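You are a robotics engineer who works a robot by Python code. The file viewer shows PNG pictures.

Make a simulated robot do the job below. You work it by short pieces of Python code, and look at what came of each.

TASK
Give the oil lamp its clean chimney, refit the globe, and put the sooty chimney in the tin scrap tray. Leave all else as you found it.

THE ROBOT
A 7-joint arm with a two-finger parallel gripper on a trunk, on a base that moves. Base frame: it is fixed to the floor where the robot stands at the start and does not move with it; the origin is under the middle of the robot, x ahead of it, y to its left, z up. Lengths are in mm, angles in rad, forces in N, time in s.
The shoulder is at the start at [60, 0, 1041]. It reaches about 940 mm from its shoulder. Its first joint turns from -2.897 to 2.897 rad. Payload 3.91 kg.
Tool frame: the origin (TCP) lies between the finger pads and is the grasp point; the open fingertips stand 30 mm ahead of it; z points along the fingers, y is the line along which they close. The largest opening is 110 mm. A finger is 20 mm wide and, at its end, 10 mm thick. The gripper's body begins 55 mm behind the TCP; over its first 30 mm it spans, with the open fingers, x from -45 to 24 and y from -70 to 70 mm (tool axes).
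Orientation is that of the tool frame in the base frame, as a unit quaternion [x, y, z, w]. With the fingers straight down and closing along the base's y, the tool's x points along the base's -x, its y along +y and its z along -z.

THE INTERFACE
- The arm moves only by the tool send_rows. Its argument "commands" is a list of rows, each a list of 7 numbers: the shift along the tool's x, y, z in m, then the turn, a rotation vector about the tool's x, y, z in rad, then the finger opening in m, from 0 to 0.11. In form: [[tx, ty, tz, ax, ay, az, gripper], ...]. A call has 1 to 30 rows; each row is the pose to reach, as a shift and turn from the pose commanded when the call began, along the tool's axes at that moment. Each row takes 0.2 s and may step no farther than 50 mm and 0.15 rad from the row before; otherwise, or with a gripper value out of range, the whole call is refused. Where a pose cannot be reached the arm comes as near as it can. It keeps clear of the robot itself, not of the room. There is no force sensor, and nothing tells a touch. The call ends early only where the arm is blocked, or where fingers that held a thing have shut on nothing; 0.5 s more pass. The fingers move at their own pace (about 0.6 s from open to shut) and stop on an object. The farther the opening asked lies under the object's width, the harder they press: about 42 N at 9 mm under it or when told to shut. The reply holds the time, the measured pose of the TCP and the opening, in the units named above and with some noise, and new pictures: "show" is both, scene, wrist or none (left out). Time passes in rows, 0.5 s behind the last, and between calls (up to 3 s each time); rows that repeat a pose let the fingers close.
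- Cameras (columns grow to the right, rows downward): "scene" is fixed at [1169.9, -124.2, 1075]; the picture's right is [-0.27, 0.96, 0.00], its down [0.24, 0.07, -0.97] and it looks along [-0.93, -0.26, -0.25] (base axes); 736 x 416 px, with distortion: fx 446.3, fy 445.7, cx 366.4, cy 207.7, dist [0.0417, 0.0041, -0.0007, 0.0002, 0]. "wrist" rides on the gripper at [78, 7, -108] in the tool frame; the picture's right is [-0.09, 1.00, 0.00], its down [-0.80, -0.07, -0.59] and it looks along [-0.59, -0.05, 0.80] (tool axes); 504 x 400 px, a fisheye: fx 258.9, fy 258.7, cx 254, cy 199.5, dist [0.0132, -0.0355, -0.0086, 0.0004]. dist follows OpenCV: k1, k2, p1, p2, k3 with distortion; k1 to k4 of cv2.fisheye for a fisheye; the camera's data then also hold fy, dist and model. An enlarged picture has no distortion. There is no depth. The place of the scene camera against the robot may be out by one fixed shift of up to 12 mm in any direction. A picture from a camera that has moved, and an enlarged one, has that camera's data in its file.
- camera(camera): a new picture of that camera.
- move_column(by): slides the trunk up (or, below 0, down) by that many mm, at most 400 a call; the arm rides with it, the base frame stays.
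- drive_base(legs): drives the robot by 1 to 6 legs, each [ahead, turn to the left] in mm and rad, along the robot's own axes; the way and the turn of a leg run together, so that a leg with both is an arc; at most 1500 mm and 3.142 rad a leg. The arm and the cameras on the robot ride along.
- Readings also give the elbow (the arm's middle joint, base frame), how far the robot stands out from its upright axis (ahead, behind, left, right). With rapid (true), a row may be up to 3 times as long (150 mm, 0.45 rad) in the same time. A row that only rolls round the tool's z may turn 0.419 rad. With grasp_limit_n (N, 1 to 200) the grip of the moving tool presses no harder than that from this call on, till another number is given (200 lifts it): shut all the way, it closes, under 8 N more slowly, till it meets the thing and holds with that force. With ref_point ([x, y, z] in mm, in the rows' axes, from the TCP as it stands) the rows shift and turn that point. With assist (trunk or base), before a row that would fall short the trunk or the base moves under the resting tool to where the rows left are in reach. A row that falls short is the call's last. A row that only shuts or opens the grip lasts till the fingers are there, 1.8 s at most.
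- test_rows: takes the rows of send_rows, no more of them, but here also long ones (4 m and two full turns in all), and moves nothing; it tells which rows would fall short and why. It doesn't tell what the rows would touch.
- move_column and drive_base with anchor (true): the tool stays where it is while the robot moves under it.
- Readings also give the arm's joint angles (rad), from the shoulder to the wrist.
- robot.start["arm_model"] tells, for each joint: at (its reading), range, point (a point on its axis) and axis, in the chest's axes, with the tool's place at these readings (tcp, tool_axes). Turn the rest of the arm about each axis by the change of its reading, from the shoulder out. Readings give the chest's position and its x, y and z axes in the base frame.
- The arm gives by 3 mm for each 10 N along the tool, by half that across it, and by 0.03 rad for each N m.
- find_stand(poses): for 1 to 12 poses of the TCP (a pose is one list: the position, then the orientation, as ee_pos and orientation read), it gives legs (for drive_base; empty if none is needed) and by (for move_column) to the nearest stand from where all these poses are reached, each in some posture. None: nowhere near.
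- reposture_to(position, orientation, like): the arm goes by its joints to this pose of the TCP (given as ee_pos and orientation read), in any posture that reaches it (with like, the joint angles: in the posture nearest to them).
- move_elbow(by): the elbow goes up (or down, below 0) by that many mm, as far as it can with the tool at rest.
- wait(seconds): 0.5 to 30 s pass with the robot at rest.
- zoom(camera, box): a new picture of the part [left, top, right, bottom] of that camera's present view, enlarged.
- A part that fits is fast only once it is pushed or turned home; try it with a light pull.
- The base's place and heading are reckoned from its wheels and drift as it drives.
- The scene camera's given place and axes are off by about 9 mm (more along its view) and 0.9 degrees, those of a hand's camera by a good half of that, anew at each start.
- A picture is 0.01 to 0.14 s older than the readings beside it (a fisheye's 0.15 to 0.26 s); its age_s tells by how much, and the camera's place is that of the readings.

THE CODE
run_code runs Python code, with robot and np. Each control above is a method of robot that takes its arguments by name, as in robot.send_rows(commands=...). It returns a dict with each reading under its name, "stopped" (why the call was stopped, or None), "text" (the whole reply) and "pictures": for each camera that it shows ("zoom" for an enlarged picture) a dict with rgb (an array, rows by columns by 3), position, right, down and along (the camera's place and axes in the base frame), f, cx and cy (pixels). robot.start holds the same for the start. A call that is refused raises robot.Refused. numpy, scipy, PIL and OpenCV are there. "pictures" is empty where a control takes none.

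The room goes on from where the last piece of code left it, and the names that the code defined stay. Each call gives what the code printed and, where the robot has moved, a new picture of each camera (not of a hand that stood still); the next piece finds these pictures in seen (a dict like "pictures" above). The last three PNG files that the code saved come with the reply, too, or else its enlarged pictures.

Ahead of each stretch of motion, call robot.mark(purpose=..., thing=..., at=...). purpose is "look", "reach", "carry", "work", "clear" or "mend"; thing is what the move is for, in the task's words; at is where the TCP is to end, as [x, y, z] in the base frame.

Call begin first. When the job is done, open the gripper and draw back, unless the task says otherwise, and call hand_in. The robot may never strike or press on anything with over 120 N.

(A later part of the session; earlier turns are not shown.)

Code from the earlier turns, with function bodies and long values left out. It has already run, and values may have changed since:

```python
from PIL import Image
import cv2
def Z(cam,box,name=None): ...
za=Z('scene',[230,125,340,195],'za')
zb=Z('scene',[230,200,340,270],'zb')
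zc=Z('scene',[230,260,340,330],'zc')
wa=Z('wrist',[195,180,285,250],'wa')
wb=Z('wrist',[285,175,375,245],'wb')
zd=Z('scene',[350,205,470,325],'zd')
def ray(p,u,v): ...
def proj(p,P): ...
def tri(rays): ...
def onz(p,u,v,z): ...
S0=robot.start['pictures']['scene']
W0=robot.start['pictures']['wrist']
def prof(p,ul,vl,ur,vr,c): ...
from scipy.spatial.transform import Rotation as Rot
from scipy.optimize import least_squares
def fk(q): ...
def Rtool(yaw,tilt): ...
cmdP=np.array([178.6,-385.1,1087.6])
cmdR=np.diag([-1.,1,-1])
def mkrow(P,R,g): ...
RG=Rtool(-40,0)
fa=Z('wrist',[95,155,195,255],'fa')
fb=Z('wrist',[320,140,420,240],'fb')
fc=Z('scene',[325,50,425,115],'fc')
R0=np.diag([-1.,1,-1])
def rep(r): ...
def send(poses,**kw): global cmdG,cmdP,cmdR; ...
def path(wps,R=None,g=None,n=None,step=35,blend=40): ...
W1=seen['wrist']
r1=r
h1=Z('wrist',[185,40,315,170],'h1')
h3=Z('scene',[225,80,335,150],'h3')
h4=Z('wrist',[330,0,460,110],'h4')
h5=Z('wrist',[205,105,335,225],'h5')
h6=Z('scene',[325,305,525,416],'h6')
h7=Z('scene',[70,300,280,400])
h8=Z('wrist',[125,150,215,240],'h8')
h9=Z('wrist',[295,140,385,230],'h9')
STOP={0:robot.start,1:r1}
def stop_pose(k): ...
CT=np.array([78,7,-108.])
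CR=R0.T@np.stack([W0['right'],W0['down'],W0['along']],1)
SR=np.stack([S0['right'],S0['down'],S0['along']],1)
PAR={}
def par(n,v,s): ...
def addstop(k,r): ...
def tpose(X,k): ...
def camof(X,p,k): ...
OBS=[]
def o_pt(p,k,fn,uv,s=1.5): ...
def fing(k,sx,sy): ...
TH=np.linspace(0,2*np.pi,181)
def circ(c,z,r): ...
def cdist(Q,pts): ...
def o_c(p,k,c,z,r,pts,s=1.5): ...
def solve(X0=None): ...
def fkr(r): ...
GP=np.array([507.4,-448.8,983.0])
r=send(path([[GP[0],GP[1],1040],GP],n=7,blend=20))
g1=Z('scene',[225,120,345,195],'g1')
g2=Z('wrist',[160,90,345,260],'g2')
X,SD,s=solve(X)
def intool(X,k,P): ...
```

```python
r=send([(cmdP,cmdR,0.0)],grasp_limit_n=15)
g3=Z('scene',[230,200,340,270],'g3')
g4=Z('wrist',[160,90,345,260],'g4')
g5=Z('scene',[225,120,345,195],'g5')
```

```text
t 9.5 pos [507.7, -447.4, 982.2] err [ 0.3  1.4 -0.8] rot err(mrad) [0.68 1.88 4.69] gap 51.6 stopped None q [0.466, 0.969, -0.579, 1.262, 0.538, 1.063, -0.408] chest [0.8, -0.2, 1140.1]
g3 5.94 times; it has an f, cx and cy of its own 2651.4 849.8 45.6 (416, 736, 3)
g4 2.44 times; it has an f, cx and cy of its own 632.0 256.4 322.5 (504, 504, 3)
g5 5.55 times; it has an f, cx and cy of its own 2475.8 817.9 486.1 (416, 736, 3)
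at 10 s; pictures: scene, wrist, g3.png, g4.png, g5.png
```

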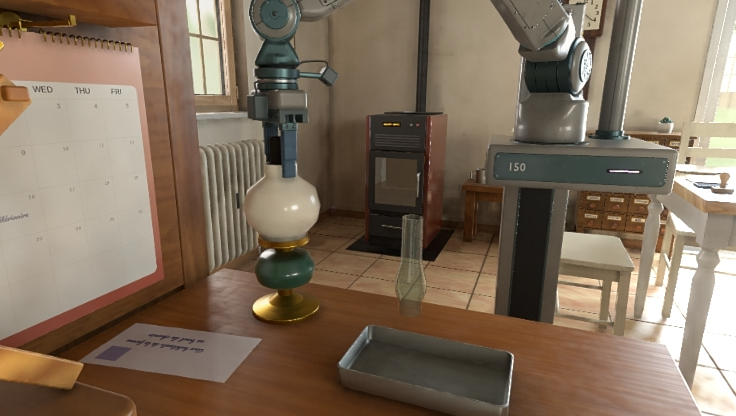

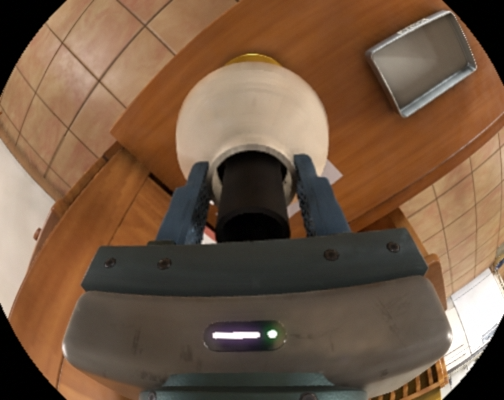

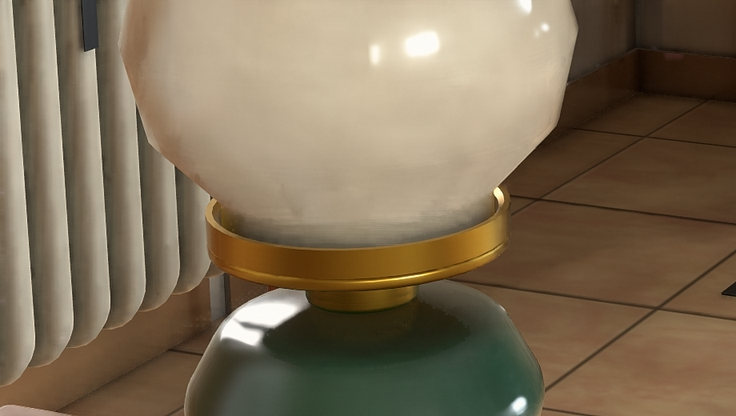

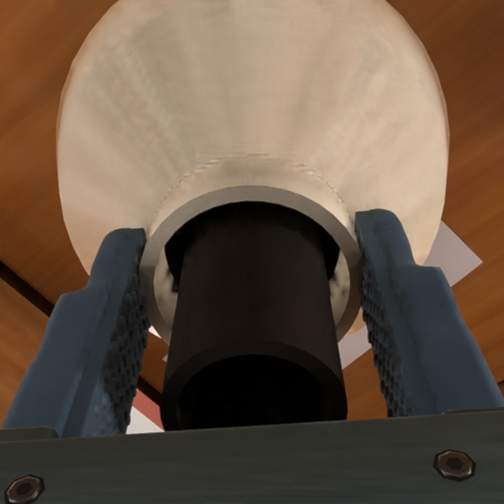

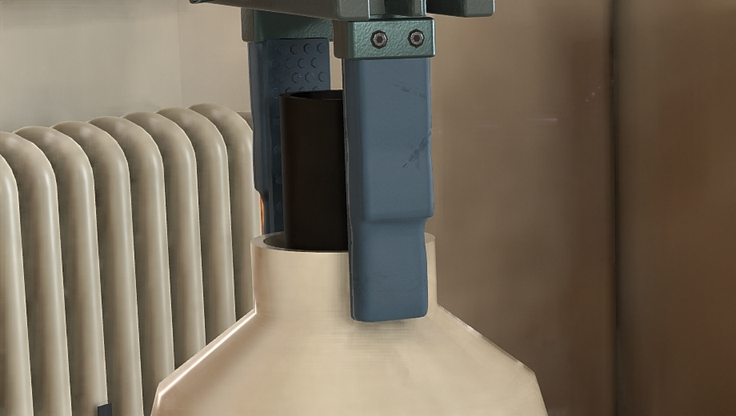

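```python
robot.mark(purpose='carry',thing='globe',at=[520,-95,856])
r=send(path([GP+[0,0,192]],n=14));print(fkr(r))
addstop(3,r)
k1=Z('scene',[215,100,350,260],'k1')
k2=Z('scene',[230,200,340,270],'k2')
k3=Z('scene',[225,80,335,150],'k3')
```

```text
t 11.5 pos [507.8, -445.6, 1044.3] err [   0.4    3.2 -130.7] rot err(mrad) [-1.2   2.56  0.25] gap 33.0 stopped stopped in row 6: the held thing left the tool; the commanded pose is now the measured one q [0.463, 0.894, -0.6, 1.222, 0.496, 1.173, -0.375] chest [0.7, 0.1, 1140.1]
t: 11.5
ee_pos: [507.8, -445.6, 1044.3]
orientation: [0.342, 0.94, -0.001, -0.001]
finger_gap: 33.0
joint angles: [0.463, 0.894, -0.6, 1.222, 0.496, 1.173, -0.375]
elbow: [332.2, -160.0, 1356.6]
joints allow a turn about the tool's z of: [3.665, -3.316]
trunk travel left (down, up): [-585.0, 25.0]
robot x, y, heading: [0.2, -0.2, 0.002]
stands out: [562.0, 250.0, 258.0, 505.0]
chest position: [0.7, 0.1, 1140.1]
chest axes: [[1.0, 0.0, -0.0001], [0.0, 1.0, -0.0001], [0.0001, 0.0001, 1.0]]
stopped in row 6: the held thing left the tool; the commanded pose is now the measured one
[ 506.89 -446.3  1042.72]
k1 2.60 times; it has an f, cx and cy of its own 1161.5 585.2 279.7 (416, 736, 3)
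k2 5.94 times; it has an f, cx and cy of its own 2651.4 849.8 45.6 (416, 736, 3)
k3 5.95 times; it has an f, cx and cy of its own 2657.4 879.8 758.0 (416, 736, 3)
at 13 s; pictures: scene, wrist, k1.png, k2.png, k3.png
```

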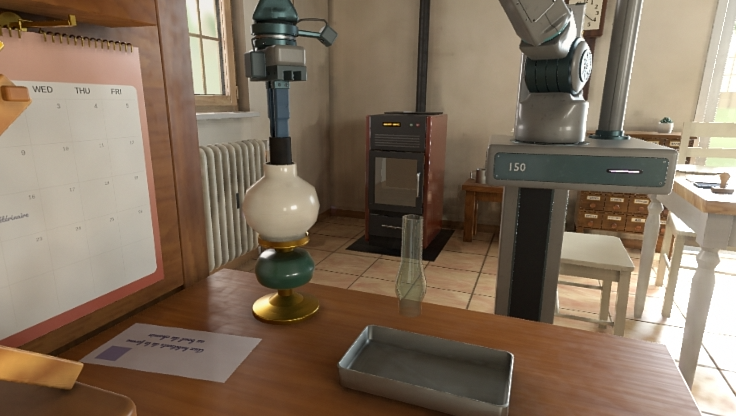

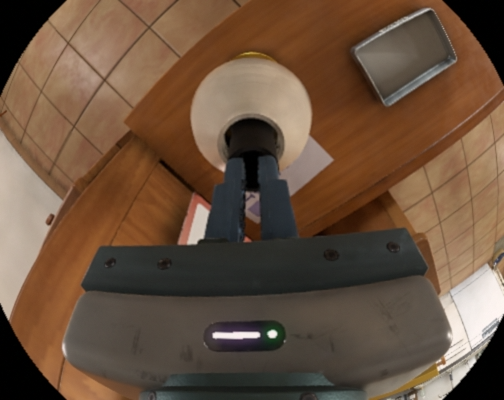

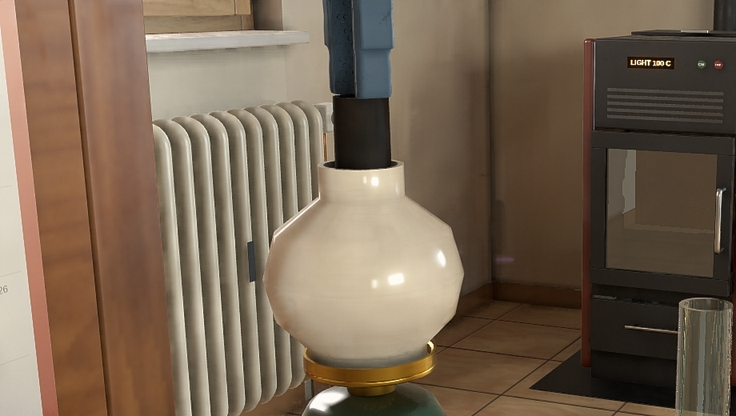

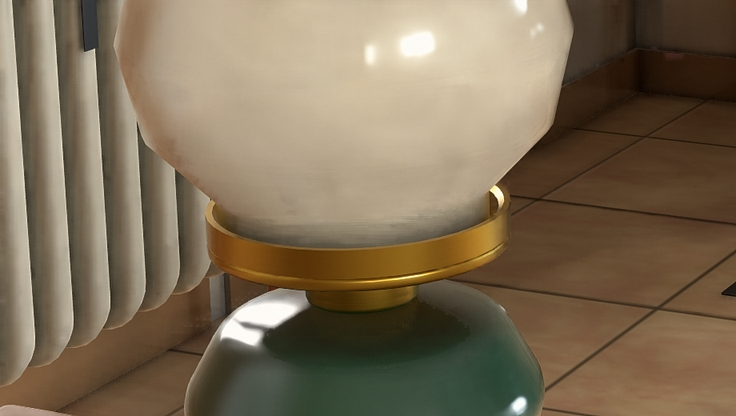

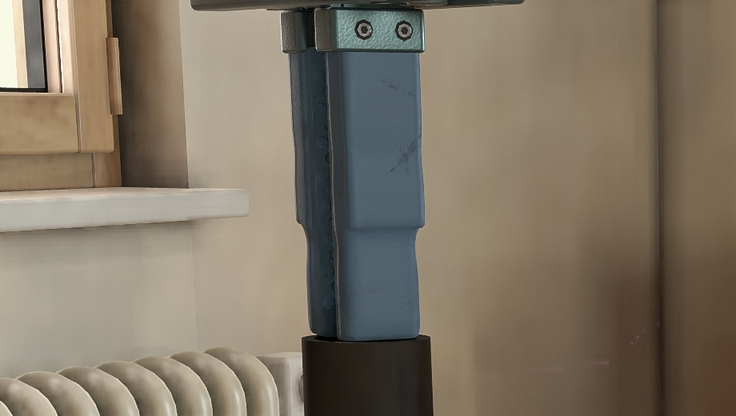

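```python
m1=Z('scene',[255,225,315,255])
m2=Z('scene',[230,260,340,330])
def crop(p,b,s): return cv2.resize(p['rgb'][b[1]:b[3],b[0]:b[2]],None,fx=s,fy=s,interpolation=cv2.INTER_CUBIC)
Image.fromarray(np.vstack([crop(zb,(180,160,540,310),3),crop(k2,(180,160,540,310),3)])).save('cmp.png')
Image.fromarray(np.vstack([zc['rgb'],m2['rgb']])).save('cmp2.png')
m3=Z('wrist',[180,45,325,200],'m3')
```

```text
None 12.31 times; it has an f, cx and cy of its own 5495.8 1368.3 -190.2 (416, 736, 3)
None 5.95 times; it has an f, cx and cy of its own 2654.4 850.1 -310.3 (416, 736, 3)
m3 2.75 times; it has an f, cx and cy of its own 713.0 257.0 502.3 (504, 504, 3)
at 13 s; pictures: cmp.png, cmp2.png, m3.png
```

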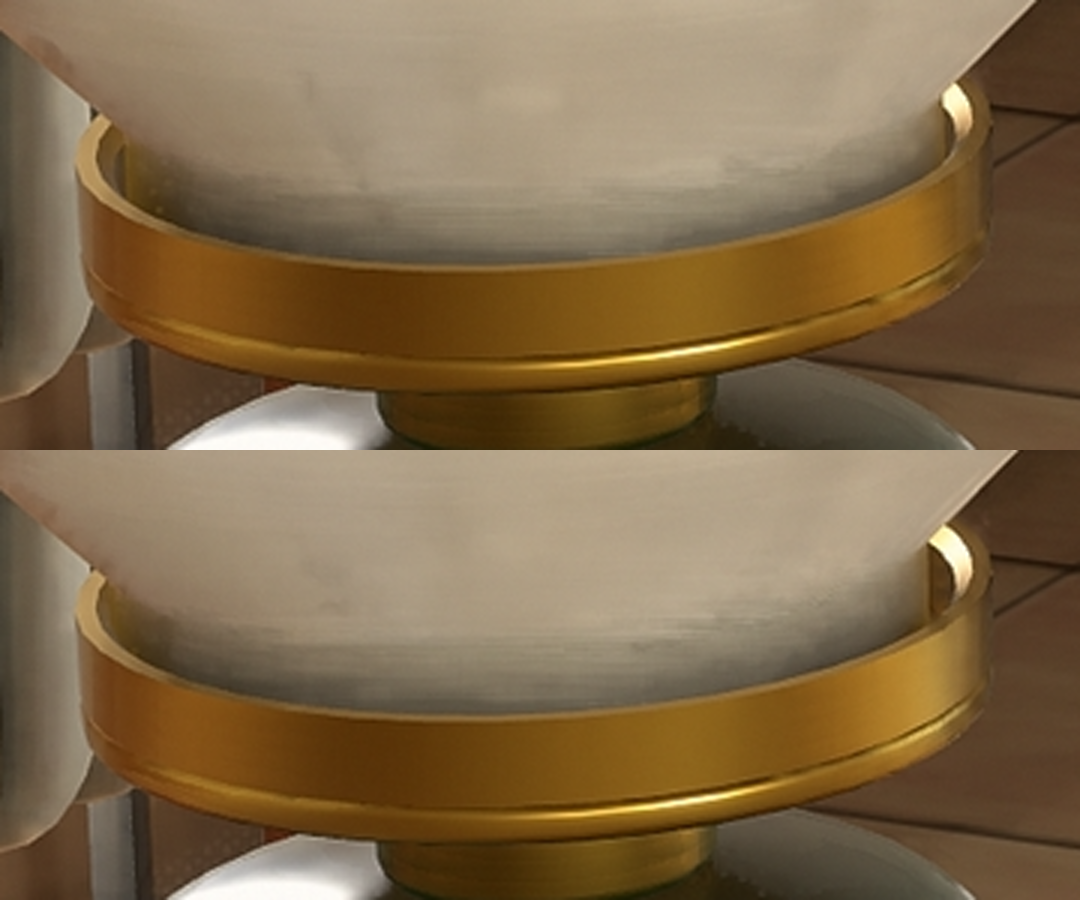

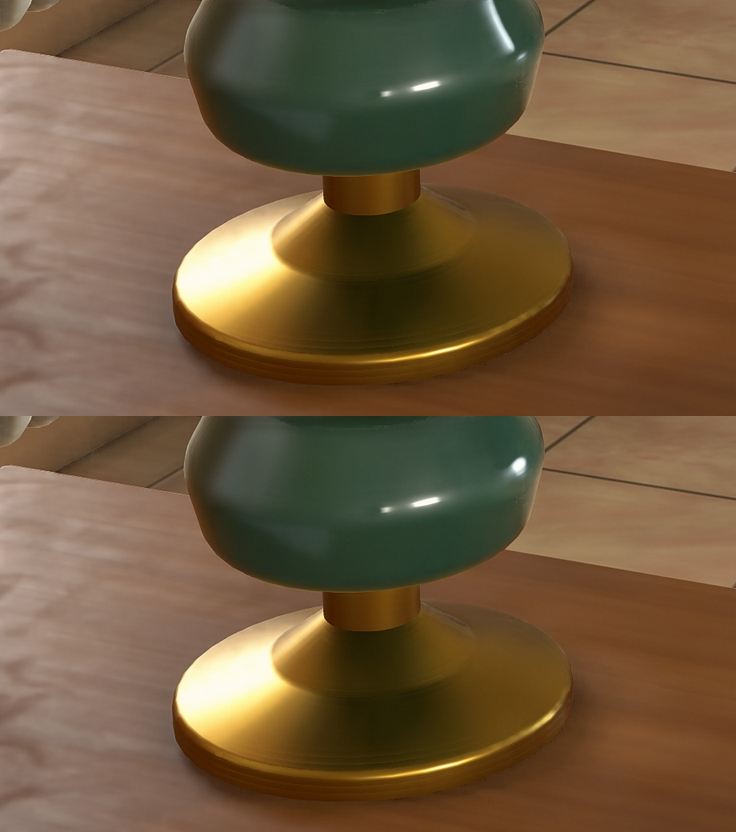

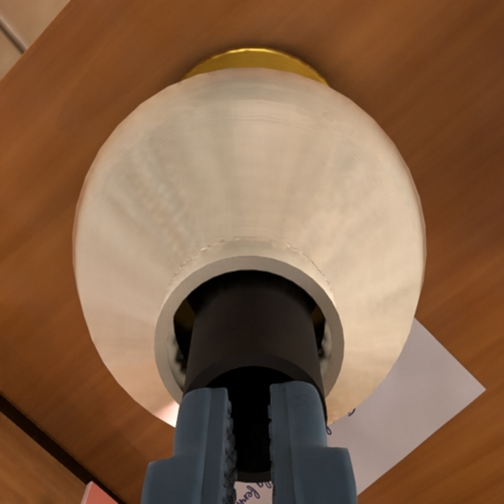

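```python
m4=Z('scene',[230,125,340,195],'m4')
print(seen['wrist']['position'])
def overlay(p,k,cs,name,s=2):
    im=cv2.resize(p['rgb'],None,fx=s,fy=s,interpolation=cv2.INTER_CUBIC).copy()
    for c in cs:
        for u,v in proj(camof(X,p,k),c)[::3]:
            cv2.circle(im,(int(round((u+.5)*s-.5)),int(round((v+.5)*s-.5))),1,(0,255,0),-1)
    Image.fromarray(im).save(name+'.png')
par('p3',[0,0,0],1.5);par('G',[509,-446],10)
o_pt(k3,None,fing(3,-1,1),(337,339),1e3)
STOP[3]=dict(STOP[3],finger_gap=7.0)
o_c(m3,3,'G','znt','rnt',[(154,348),(344,346),(250,255)],1)
o_c(m3,3,'L','zct','rct',[(256,353)],1.5)
o_pt(k3,None,fing(3,-1,1),(337,339),2)
X,SD,s=solve(X)
print(X['L'],X['G'],tpose(X,3)[0])
overlay(m3,3,[circ(X['G'],X['znt'][0],X['rnt'][0]),circ(X['L'],X['zct'][0],X['rct'][0]),circ(X['L'],X['zf'][0],X['rf'][0])],'o1')
overlay(m4,None,[circ(X['G'],X['znt'][0],X['rnt'][0]),circ(X['L'],X['zct'][0],X['rct'][0])],'o2')
```

```text
m4 5.95 times; it has an f, cx and cy of its own 2654.4 850.4 491.2 (416, 736, 3)
[ 450.9 -392.2 1151. ]
[ 508.76 -446.07] [ 508.77 -447.71] [ 508.9  -446.51 1043.41]
at 13 s; pictures: m4.png, o1.png, o2.png
```

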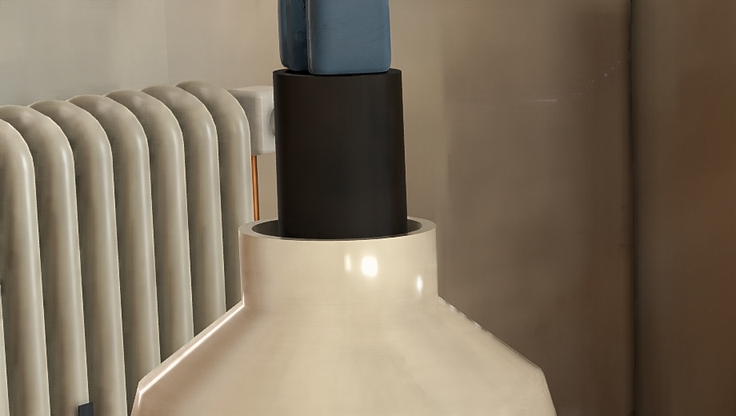

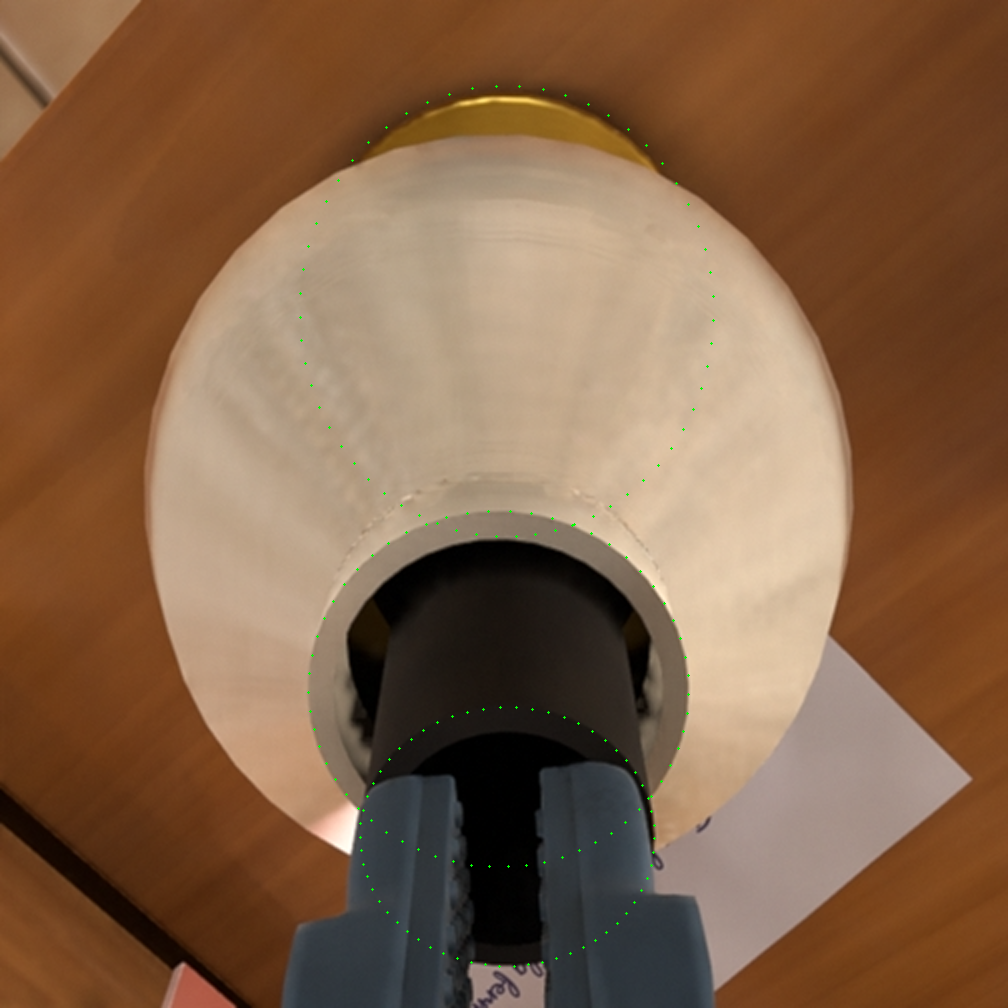

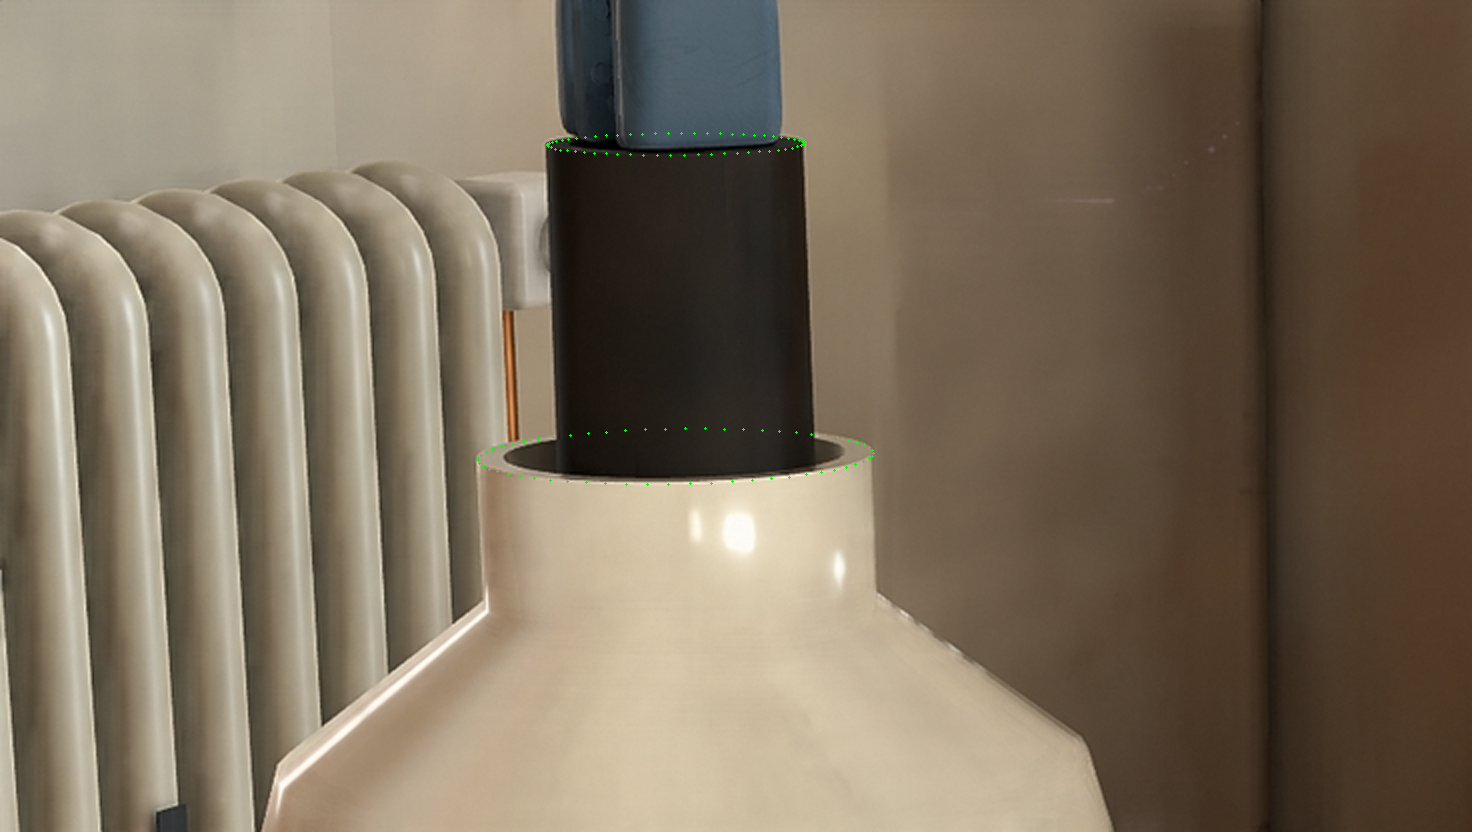

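```python
cmdP,cmdR=tpose(X,3);cmdP=cmdP.copy()
G2=np.array([508.6,-447.3,982.3])
robot.mark(purpose='mend',thing='globe',at=G2.round().tolist())
up=cmdP+[0,0,4]
r=send([(up,RG,0.0),(up,RG,0.075)],grasp_limit_n=40)
if r['finger_gap']>70 and not r['stopped']:
    r=send(path([G2],n=6));print(fkr(r));addstop(4,r)
    n1=Z('scene',[225,120,345,195],'n1')
    n2=Z('wrist',[160,90,345,260],'n2')
```

```text
t 14.8 pos [508.3, -446.1, 1047.5] err [-0.6   0.41  0.09] rot err(mrad) [0.68 1.88 0.25] gap 75.3 stopped None q [0.464, 0.89, -0.6, 1.215, 0.494, 1.182, -0.372] chest [0.7, -0.1, 1140.1]
t 16.3 pos [505.6, -447.6, 980.2] err [-3.  -0.3 -2.1] rot err(mrad) [0.68 1.88 0.25] gap 75.3 stopped None q [0.482, 0.969, -0.557, 1.258, 0.522, 1.061, -0.396] chest [0.8, -0.2, 1140.1]
[ 506.69 -447.74  980.34]
n1 5.55 times; it has an f, cx and cy of its own 2475.8 817.9 486.1 (416, 736, 3)
n2 2.44 times; it has an f, cx and cy of its own 632.0 256.4 322.5 (504, 504, 3)
at 16 s; pictures: scene, wrist, n1.png, n2.png
```

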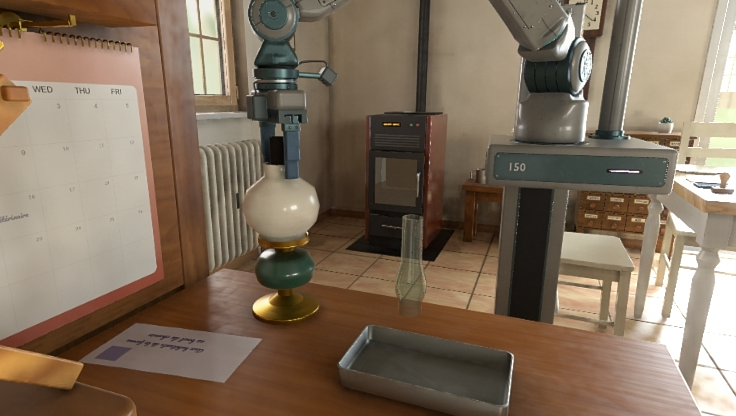

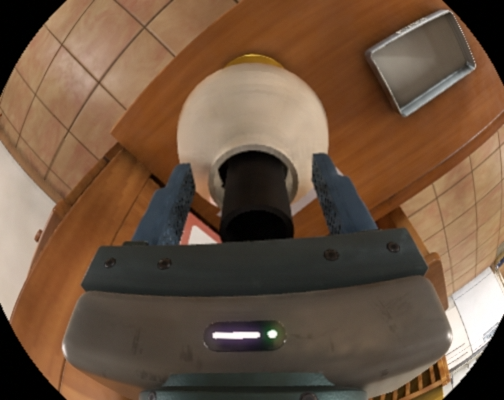

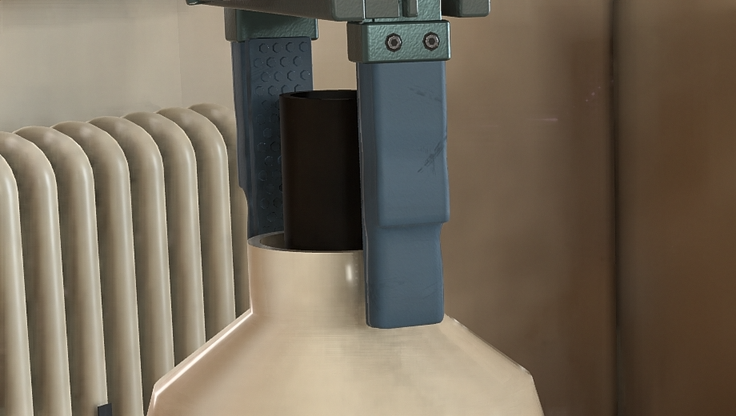

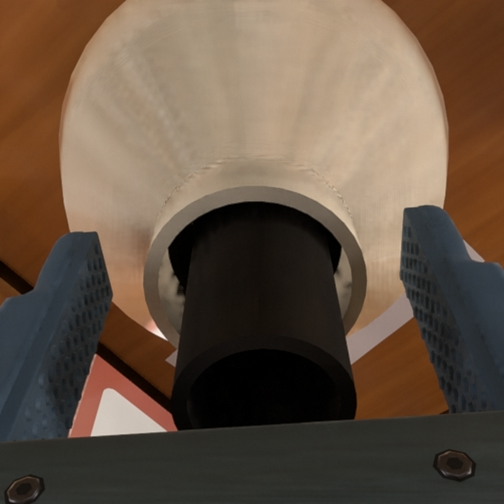

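```python
par('p4',[0,0,0],1.5)
o_c(m4,None,'G','znt','rnt',[(238,229),(437,226),(338,242)],1)
o_c(n2,4,'G','znt','rnt',[(144,281),(368,279),(255,186)],1)
o_c(n2,4,'L','zct','rct',[(171,404),(357,402),(264,335)],1.5)
o_pt(n1,None,fing(4,-1,1),(367,325),2)
X,SD,s=solve(X)
print(X['L'],X['G'],X['znt'],X['zt'],tpose(X,4)[0],intool(X,4,np.r_[X['G'],X['znt']]),[o(X).round(1).tolist() for o in OBS[-4:]])
print(prof(camof(X,za,None),248,303,444,297,X['L']))
```

```text
[ 508.54 -446.03] [ 508.57 -447.68] [970.58] [716.05] [ 507.98 -448.41  982.94] [-0.01  0.95 12.36] [[0.4, 0.5, 0.2], [-0.2, -0.3, -0.0], [-0.4, -0.2, 1.0], [-0.9, -1.0]]
dia 52.5 off 0.1 z 950.9
at 16 s; pictures: none, as the robot has not moved
```

```python
G2=cmdP+RG@np.array([0,0.9,0.4])
r=send([(G2,RG,0.075),(G2,RG,0.0)],grasp_limit_n=40)
p0=Z('scene',[230,200,340,270])
robot.mark(purpose='carry',thing='globe',at=[520,-95,856])
r=send(path([G2+[0,0.5,7]],n=3))
p1=Z('scene',[230,200,340,270],'p1')
p2=Z('wrist',[160,90,345,260],'p2')
p3=Z('scene',[225,120,345,195],'p3')
```

```text
t 17.5 pos [508.3, -446.4, 981.9] err [-0.88  0.21  0.  ] rot err(mrad) [ 1.88 -0.68 -2.32] gap 51.1 stopped None q [0.48, 0.967, -0.555, 1.26, 0.524, 1.059, -0.394] chest [0.5, 0.1, 1140.2]
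None 5.94 times; it has an f, cx and cy of its own 2651.4 849.8 45.6 (416, 736, 3)
t 18.4 pos [508.0, -446.5, 987.5] err [-1.18 -0.39 -1.4 ] rot err(mrad) [ 3.76 -1.37 -2.32] gap 51.1 stopped None q [0.48, 0.958, -0.557, 1.258, 0.518, 1.07, -0.393] chest [0.8, -0.2, 1140.1]
p1 5.94 times; it has an f, cx and cy of its own 2651.4 849.8 45.6 (416, 736, 3)
p2 2.44 times; it has an f, cx and cy of its own 632.0 256.4 322.5 (504, 504, 3)
p3 5.55 times; it has an f, cx and cy of its own 2475.8 817.9 486.1 (416, 736, 3)
at 18 s; pictures: scene, wrist, p1.png, p2.png, p3.png
```

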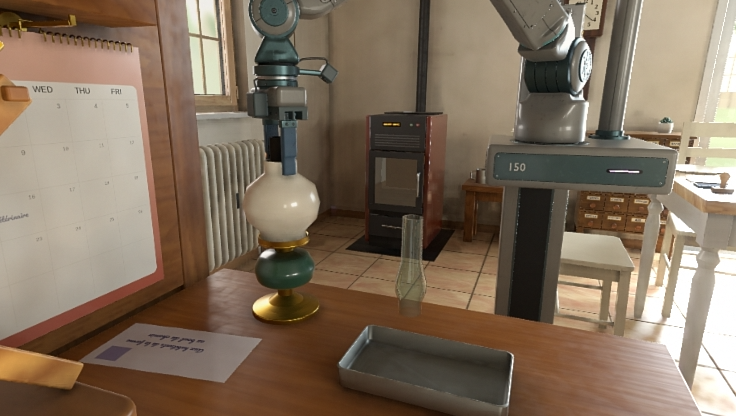

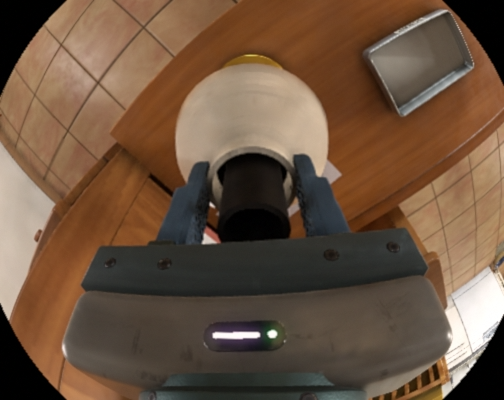

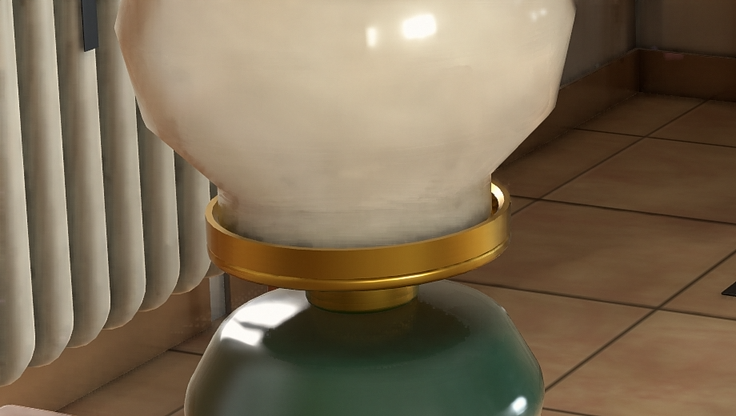

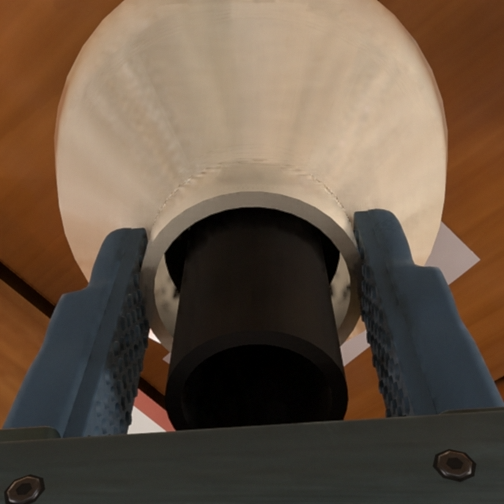

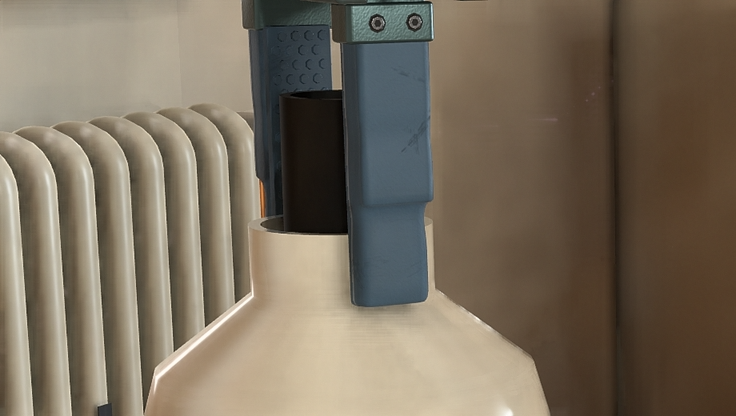

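```python
r=robot.wait(seconds=1.5);rep(r)
p4=Z('wrist',[160,90,345,260]);p5=Z('scene',[225,120,345,195])
def shift(a,b,box):
    A=cv2.cvtColor(a['rgb'],cv2.COLOR_RGB2GRAY).astype(np.float32);B=cv2.cvtColor(b['rgb'],cv2.COLOR_RGB2GRAY).astype(np.float32)
    T=A[box[1]:box[3],box[0]:box[2]];m=cv2.matchTemplate(B,T,cv2.TM_CCOEFF_NORMED);_,mx,_,(x,y)=cv2.minMaxLoc(m)
    f=lambda a,b,c:0.5*(a-c)/(a-2*b+c)
    return round(float(x+f(*m[y,x-1:x+2])-box[0]),2),round(float(y+f(*m[y-1:y+2,x])-box[1]),2),round(mx,3)
print('neck in wrist',shift(p2,p4,(180,175,330,240)))
print('scene globe',shift(p3,p5,(235,205,280,320)),'finger',shift(p3,p5,(345,260,440,320)))
print('before lift: globe',shift(p3,n1,(240,205,278,310)))
```

```text
t 19.9 pos [508.2, -446.4, 987.4] err [-0.98 -0.29 -1.5 ] rot err(mrad) [ 3.76 -1.37 -2.32] gap 51.1 stopped None q [0.48, 0.958, -0.557, 1.258, 0.518, 1.07, -0.393] chest [0.8, -0.2, 1140.1]
None 2.44 times; it has an f, cx and cy of its own 632.0 256.4 322.5 (504, 504, 3)
None 5.55 times; it has an f, cx and cy of its own 2475.8 817.9 486.1 (416, 736, 3)
neck in wrist (-0.03, 0.0, 1.0)
scene globe (-0.29, -1.98, 0.986) finger (-0.47, -1.64, 0.981)
before lift: globe (-1.29, 16.96, 0.748)
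at 20 s; pictures: scene, wrist, 069_zoom.png, 070_zoom.png
```

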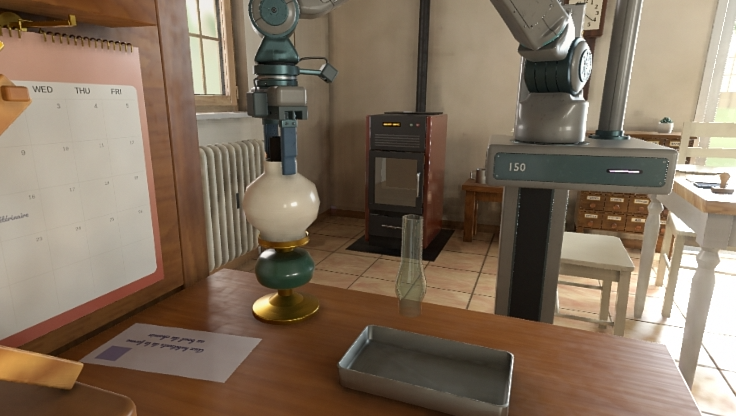

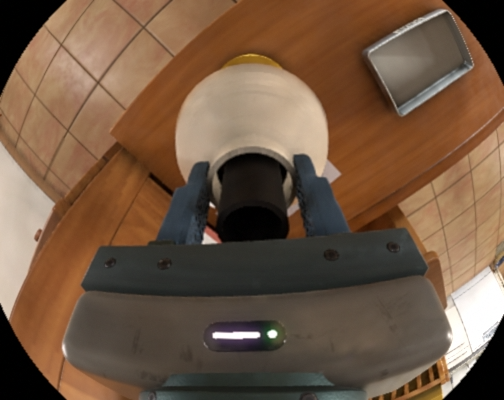

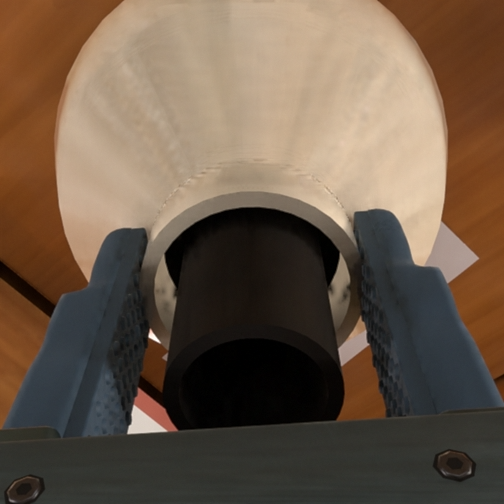

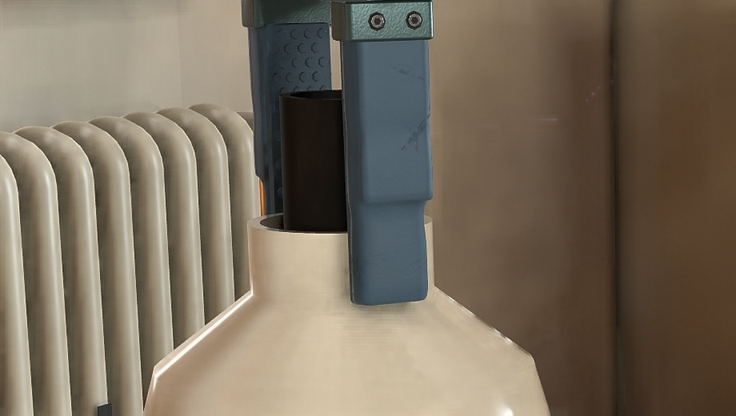

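```python
GT=G2+[0,1.0,190]
r=send(path([GT],n=20));print(fkr(r));addstop(5,r)
q1=Z('scene',[225,100,335,170],'q1')
q2=Z('scene',[230,200,340,270],'q2')
q3=Z('wrist',[160,90,345,260],'q3')
print('neck in wrist',shift(p2,q3,(180,175,330,240)))
```

```text
t 24.2 pos [508.6, -446.4, 1170.4] err [-0.58 -0.79 -1.5 ] rot err(mrad) [ 3.76 -1.37 -2.32] gap 51.1 stopped None q [0.487, 0.798, -0.628, 1.012, 0.44, 1.454, -0.314] chest [0.7, -0.3, 1141.4]
[ 508.57 -445.58 1171.49]
q1 5.95 times; it has an f, cx and cy of its own 2654.4 879.7 639.4 (416, 736, 3)
q2 5.94 times; it has an f, cx and cy of its own 2651.4 849.8 45.6 (416, 736, 3)
q3 2.44 times; it has an f, cx and cy of its own 632.0 256.4 322.5 (504, 504, 3)
neck in wrist (-0.67, -0.71, 0.935)
at 24 s; pictures: scene, wrist, q1.png, q2.png, q3.png
```

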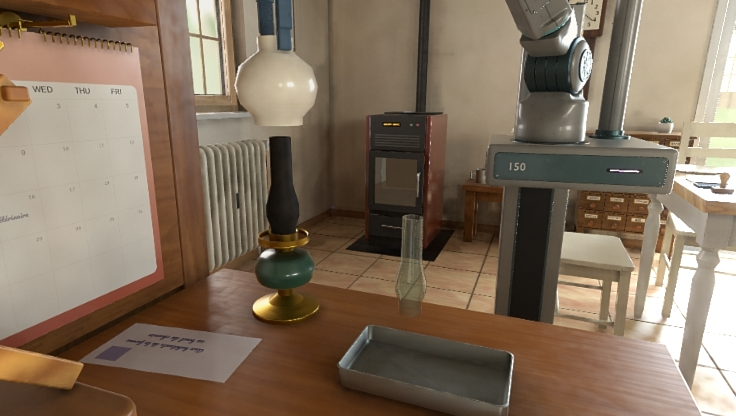

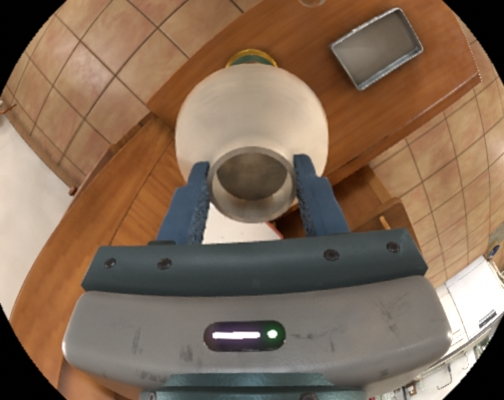

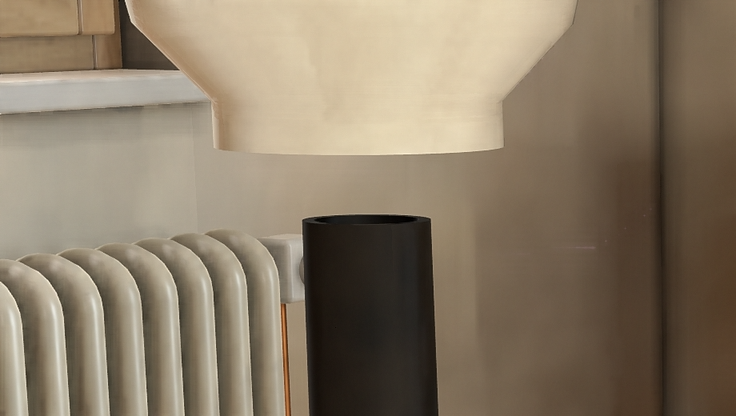

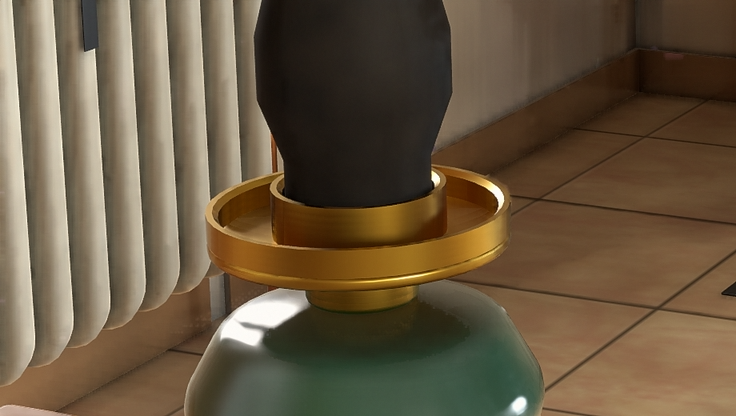

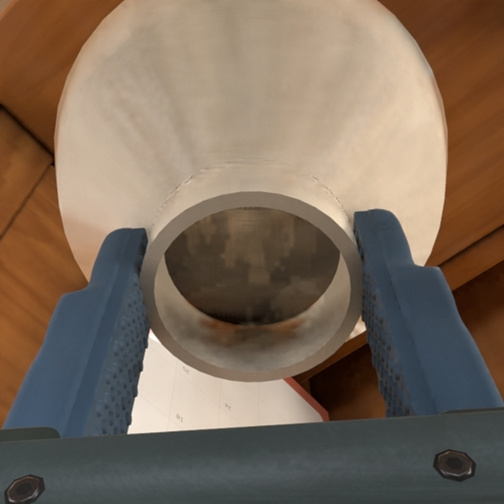

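```python
print('globe bottom',prof(camof(X,q1,None),214,148,504,146,X['L']))
print('collar top',prof(camof(X,q2,None),270,187,447,181,X['L']))
print('collar bot',prof(camof(X,q2,None),272,236,447,229,X['L']))
Sc=camof(X,S0,None);zt=X['zt'][0]
for n,(u,v) in dict(tab_bl=(224,268),tab_br=(665,345),tab_r=(700,415)).items(): print(n,onz(Sc,u,v,zt))
hc=camof(X,h6,None);wc=camof(X,h4,1)
TR=[tri([ray(hc,*a),ray(wc,*b)]) for a,b in (((162,80),(28,393)),((689,183),(215,243)),((665,375),(227,355)),((46,230),(64,464)))]
print(TR);TC=np.mean([t[0] for t in TR],0);print(TC)
```

```text
globe bottom dia 75.5 off -1.0 z 1031.8
collar top dia 49.0 off 0.1 z 857.1
collar bot dia 48.7 off -0.1 z 842.8
tab_bl [ 373.45 -656.74  716.05]
tab_br [449.2  144.81 716.05]
tab_r [610.33 129.49 716.05]
[(array([ 568.3 , -281.6 ,  740.53]), [np.float64(1.0652055402119354), np.float64(1.0652055402119265)]), (array([591.66, -76.18, 743.74]), [np.float64(0.2788517043034201), np.float64(0.2788517043033657)]), (array([705.41, -87.03, 744.92]), [np.float64(0.8483766880148341), np.float64(0.8483766880147352)]), (array([ 683.01, -289.98,  742.27]), [np.float64(0.25293717849360203), np.float64(0.2529371784934311)])]
[ 637.1  -183.7   742.86]
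at 24 s; pictures: none, as the robot has not moved
```

```python
GS=np.array([505,-80,855.0])
robot.mark(purpose='carry',thing='globe',at=GS.tolist())
pp=path([[505,-80,1172],GS],n=30,blend=160)
print(robot.test_rows(commands=[mkrow(*p) for p in pp])['text'])
r=send(pp);print(fkr(r));addstop(6,r)
s1=Z('scene',[440,225,600,345],'s1')
s2=Z('wrist',[160,90,345,260],'s2')
s3=Z('scene',[465,285,575,350],'s3')
print('neck in wrist',shift(q3,s2,(180,175,330,240)))
```

```text
every row is in reach
t 30.6 pos [505.0, -80.3, 854.6] err [ 0.  -0.3 -0.4] rot err(mrad) [ 3.76 -1.37 -2.32] gap 51.1 stopped None q [-0.065, 0.829, -0.295, 2.0, 0.599, 0.398, 0.0] chest [0.7, -0.1, 1140.9]
[504.74 -78.49 855.28]
s1 3.48 times; it has an f, cx and cy of its own 1552.1 -160.8 -60.0 (416, 736, 3)
s2 2.44 times; it has an f, cx and cy of its own 632.0 256.4 322.5 (504, 504, 3)
s3 6.40 times; it has an f, cx and cy of its own 2857.4 -606.4 -491.0 (416, 736, 3)
neck in wrist (0.18, 0.62, 0.926)
at 31 s; pictures: scene, wrist, s1.png, s2.png, s3.png
```

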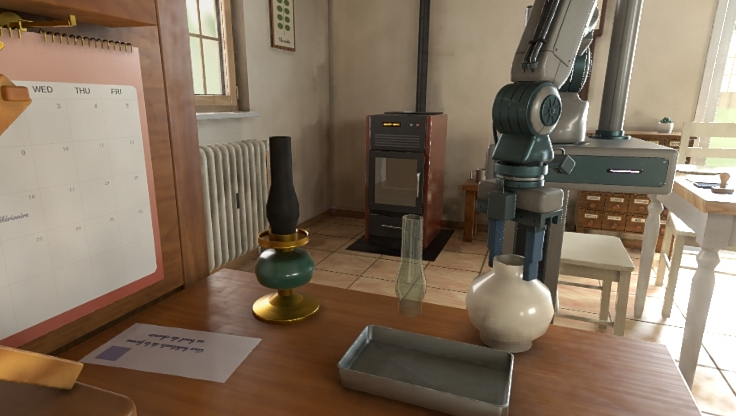

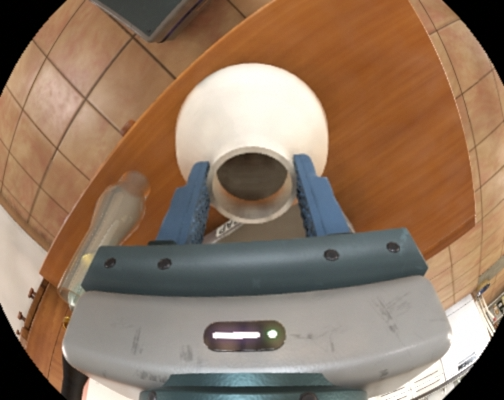

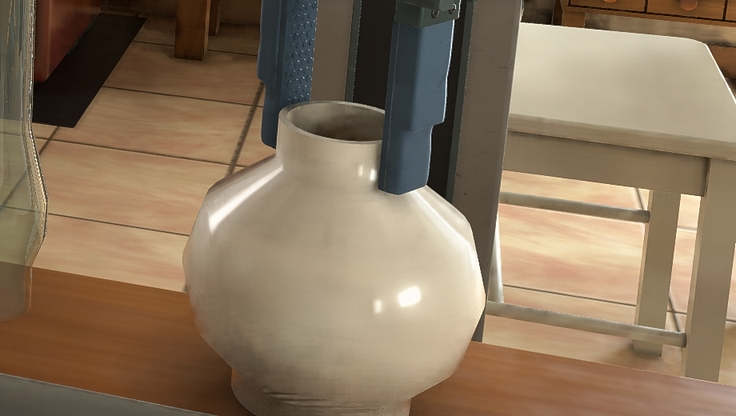

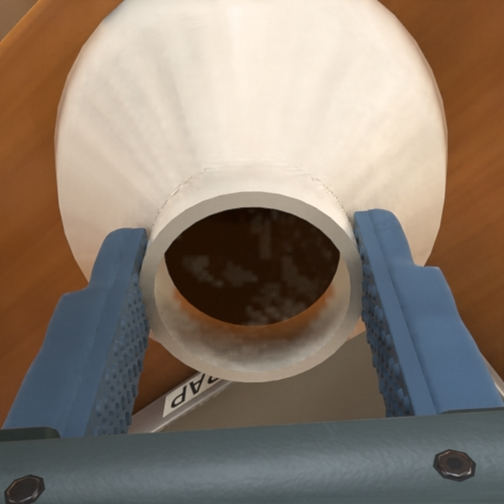

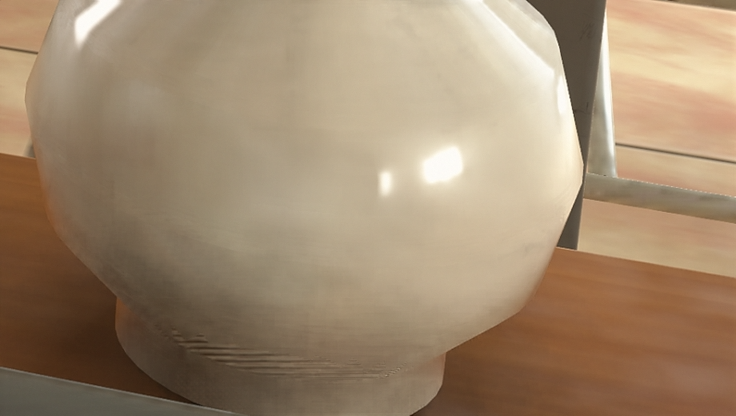

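```python
s4=Z('wrist',[85,160,165,245],'s4')
s5=Z('scene',[465,310,565,375],'s5')
s6=Z('scene',[465,235,565,300],'s6')
```

```text
s4 4.65 times; it has an f, cx and cy of its own 1202.8 933.9 234.9 (504, 504, 3)
s5 6.41 times; it has an f, cx and cy of its own 2860.9 -575.5 -650.3 (416, 736, 3)
s6 6.40 times; it has an f, cx and cy of its own 2857.4 -576.7 -174.0 (416, 736, 3)
at 31 s; pictures: s4.png, s5.png, s6.png
```

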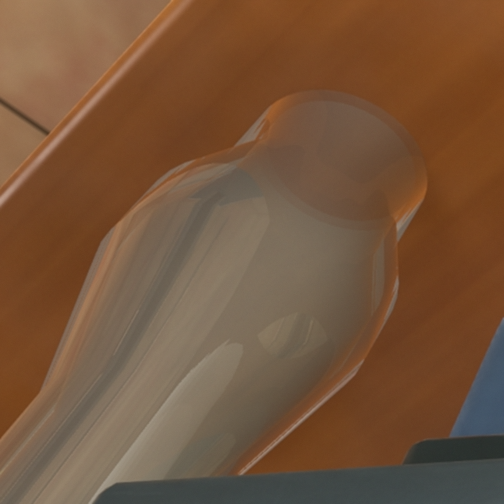

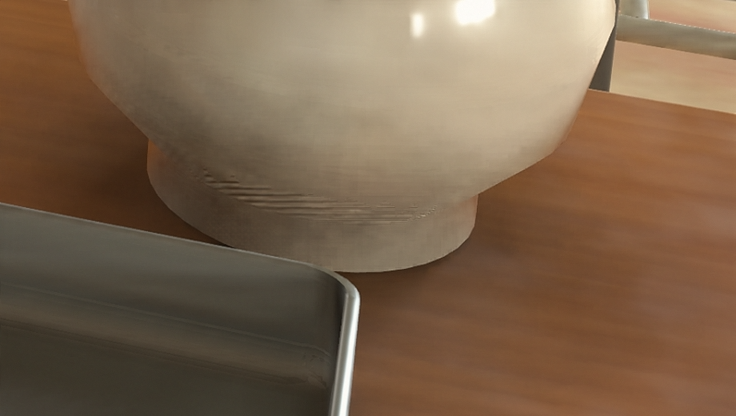

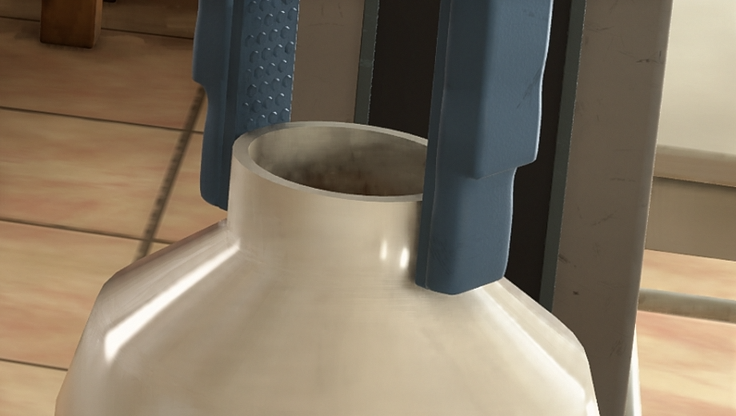

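```python
par('p6',[0,0,0],1.0);par('G6',[505,-80],10);par('G6b',[505,-80],1.5);par('zn6',843,10);par('zb6',716,10);par('rgb',37.7,0.3)
o_c(s2,6,'G6','zn6','rnt',[(140,288),(363,286),(251,192),(252,382)],1)
o_c(s6,None,'G6','zn6','rnt',[(232,148),(318,121),(380,202)],1)
o_c(s5,None,'G6b','zb6','rgb',[(147,170),(365,272),(475,222),(200,233)],1.5)
o_c(s4,6,'C','zt','rcb',[(322,89),(427,180),(395,118),(268,112),(362,229)],2)
X,SD,s=solve(X)
for n in('L','C','zt','zcc','zct','G6','G6b','zn6','zb6','sp','sr','wp','wr'):print(n,X[n],SD[n])
print(tpose(X,6)[0],intool(X,6,np.r_[X['G6'],X['zn6']]),[o(X).round(1).tolist() for o in OBS[-4:]])
```

```text
L [ 508.65 -446.07] [0.48 0.46]
C [ 458.88 -237.24] [0.73 0.55]
zt [715.13] [1.11]
zcc [884.7] [0.99]
zct [1012.31] [0.85]
G6 [505.29 -80.86] [0.81 0.72]
G6b [505.13 -80.65] [1.47 0.77]
zn6 [843.91] [0.97]
zb6 [715.65] [1.45]
sp [-8.6   5.2  -0.95] [1.52 1.79 1.78]
sr [5.64 9.83 2.85] [1.28 1.83 2.1 ]
wp [ 3.37 -0.33 -5.32] [0.35 0.35 0.84]
wr [-7.93 10.13 -9.04] [1.83 1.75 1.8 ]
[504.64 -80.16 855.23] [-0.96 -0.16 11.32] [[-0.9, -0.9, 0.5, 0.7], [-0.1, 0.2, 0.1], [0.1, -0.7, 0.3, 0.7], [0.5, -0.4, 0.1, -0.6, 0.1]]
at 31 s; pictures: none, as the robot has not moved
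```

```python
robot.mark(purpose='clear',thing='globe',at=GS.tolist())
r=send([(cmdP,RG,0.075)])
CP=np.array([509.1,-445.3,987.0])
robot.mark(purpose='reach',thing='sooty chimney',at=CP.round().tolist())
pp=path([[505,-80,985],[CP[0],-330,1075],[CP[0],CP[1],1075],CP],n=28,blend=[80,80,26])
print(np.array([p[0] for p in pp]))
r=send(pp);print(fkr(r));addstop(7,r)
```

```text
t 31.2 pos [505.1, -80.1, 854.5] err [ 0.1 -0.1 -0.5] rot err(mrad) [ 3.76 -1.37 -2.32] gap 74.9 stopped None q [-0.065, 0.831, -0.295, 1.998, 0.599, 0.398, 0.0] chest [0.6, -0.1, 1140.9]
[[ 505.    -80.    857.13]
 [ 505.    -80.    863.32]
 [ 505.    -80.    873.25]
 [ 505.    -80.    886.62]
 [ 505.    -80.    903.1 ]
 [ 505.    -80.07  922.4 ]
 [ 505.05  -82.92  943.95]
 [ 505.2   -92.13  965.97]
 [ 505.47 -108.65  985.72]
 [ 505.84 -131.09 1001.33]
 [ 506.27 -157.29 1012.83]
 [ 506.72 -185.13 1022.85]
 [ 507.19 -213.56 1033.08]
 [ 507.66 -242.28 1043.42]
 [ 508.12 -271.07 1053.53]
 [ 508.52 -300.02 1062.18]
 [ 508.82 -328.83 1068.87]
 [ 509.02 -357.15 1073.23]
 [ 509.1  -384.49 1074.96]
 [ 509.1  -410.33 1075.  ]
 [ 509.1  -433.86 1072.02]
 [ 509.1  -444.98 1054.38]
 [ 509.1  -445.3  1035.1 ]
 [ 509.1  -445.3  1018.62]
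 [ 509.1  -445.3  1005.25]
 [ 509.1  -445.3   995.32]
 [ 509.1  -445.3   989.13]
 [ 509.1  -445.3   987.  ]]
t 37.2 pos [507.5, -445.1, 986.4] err [-1.6  0.2 -0.6] rot err(mrad) [ 3.76 -1.37 -2.32] gap 74.9 stopped None q [0.501, 0.944, -0.511, 1.265, 0.476, 1.054, -0.37] chest [-0.8, -0.7, 1140.6]
[ 507.38 -445.01  987.09]
at 37 s; pictures: scene, wrist
```

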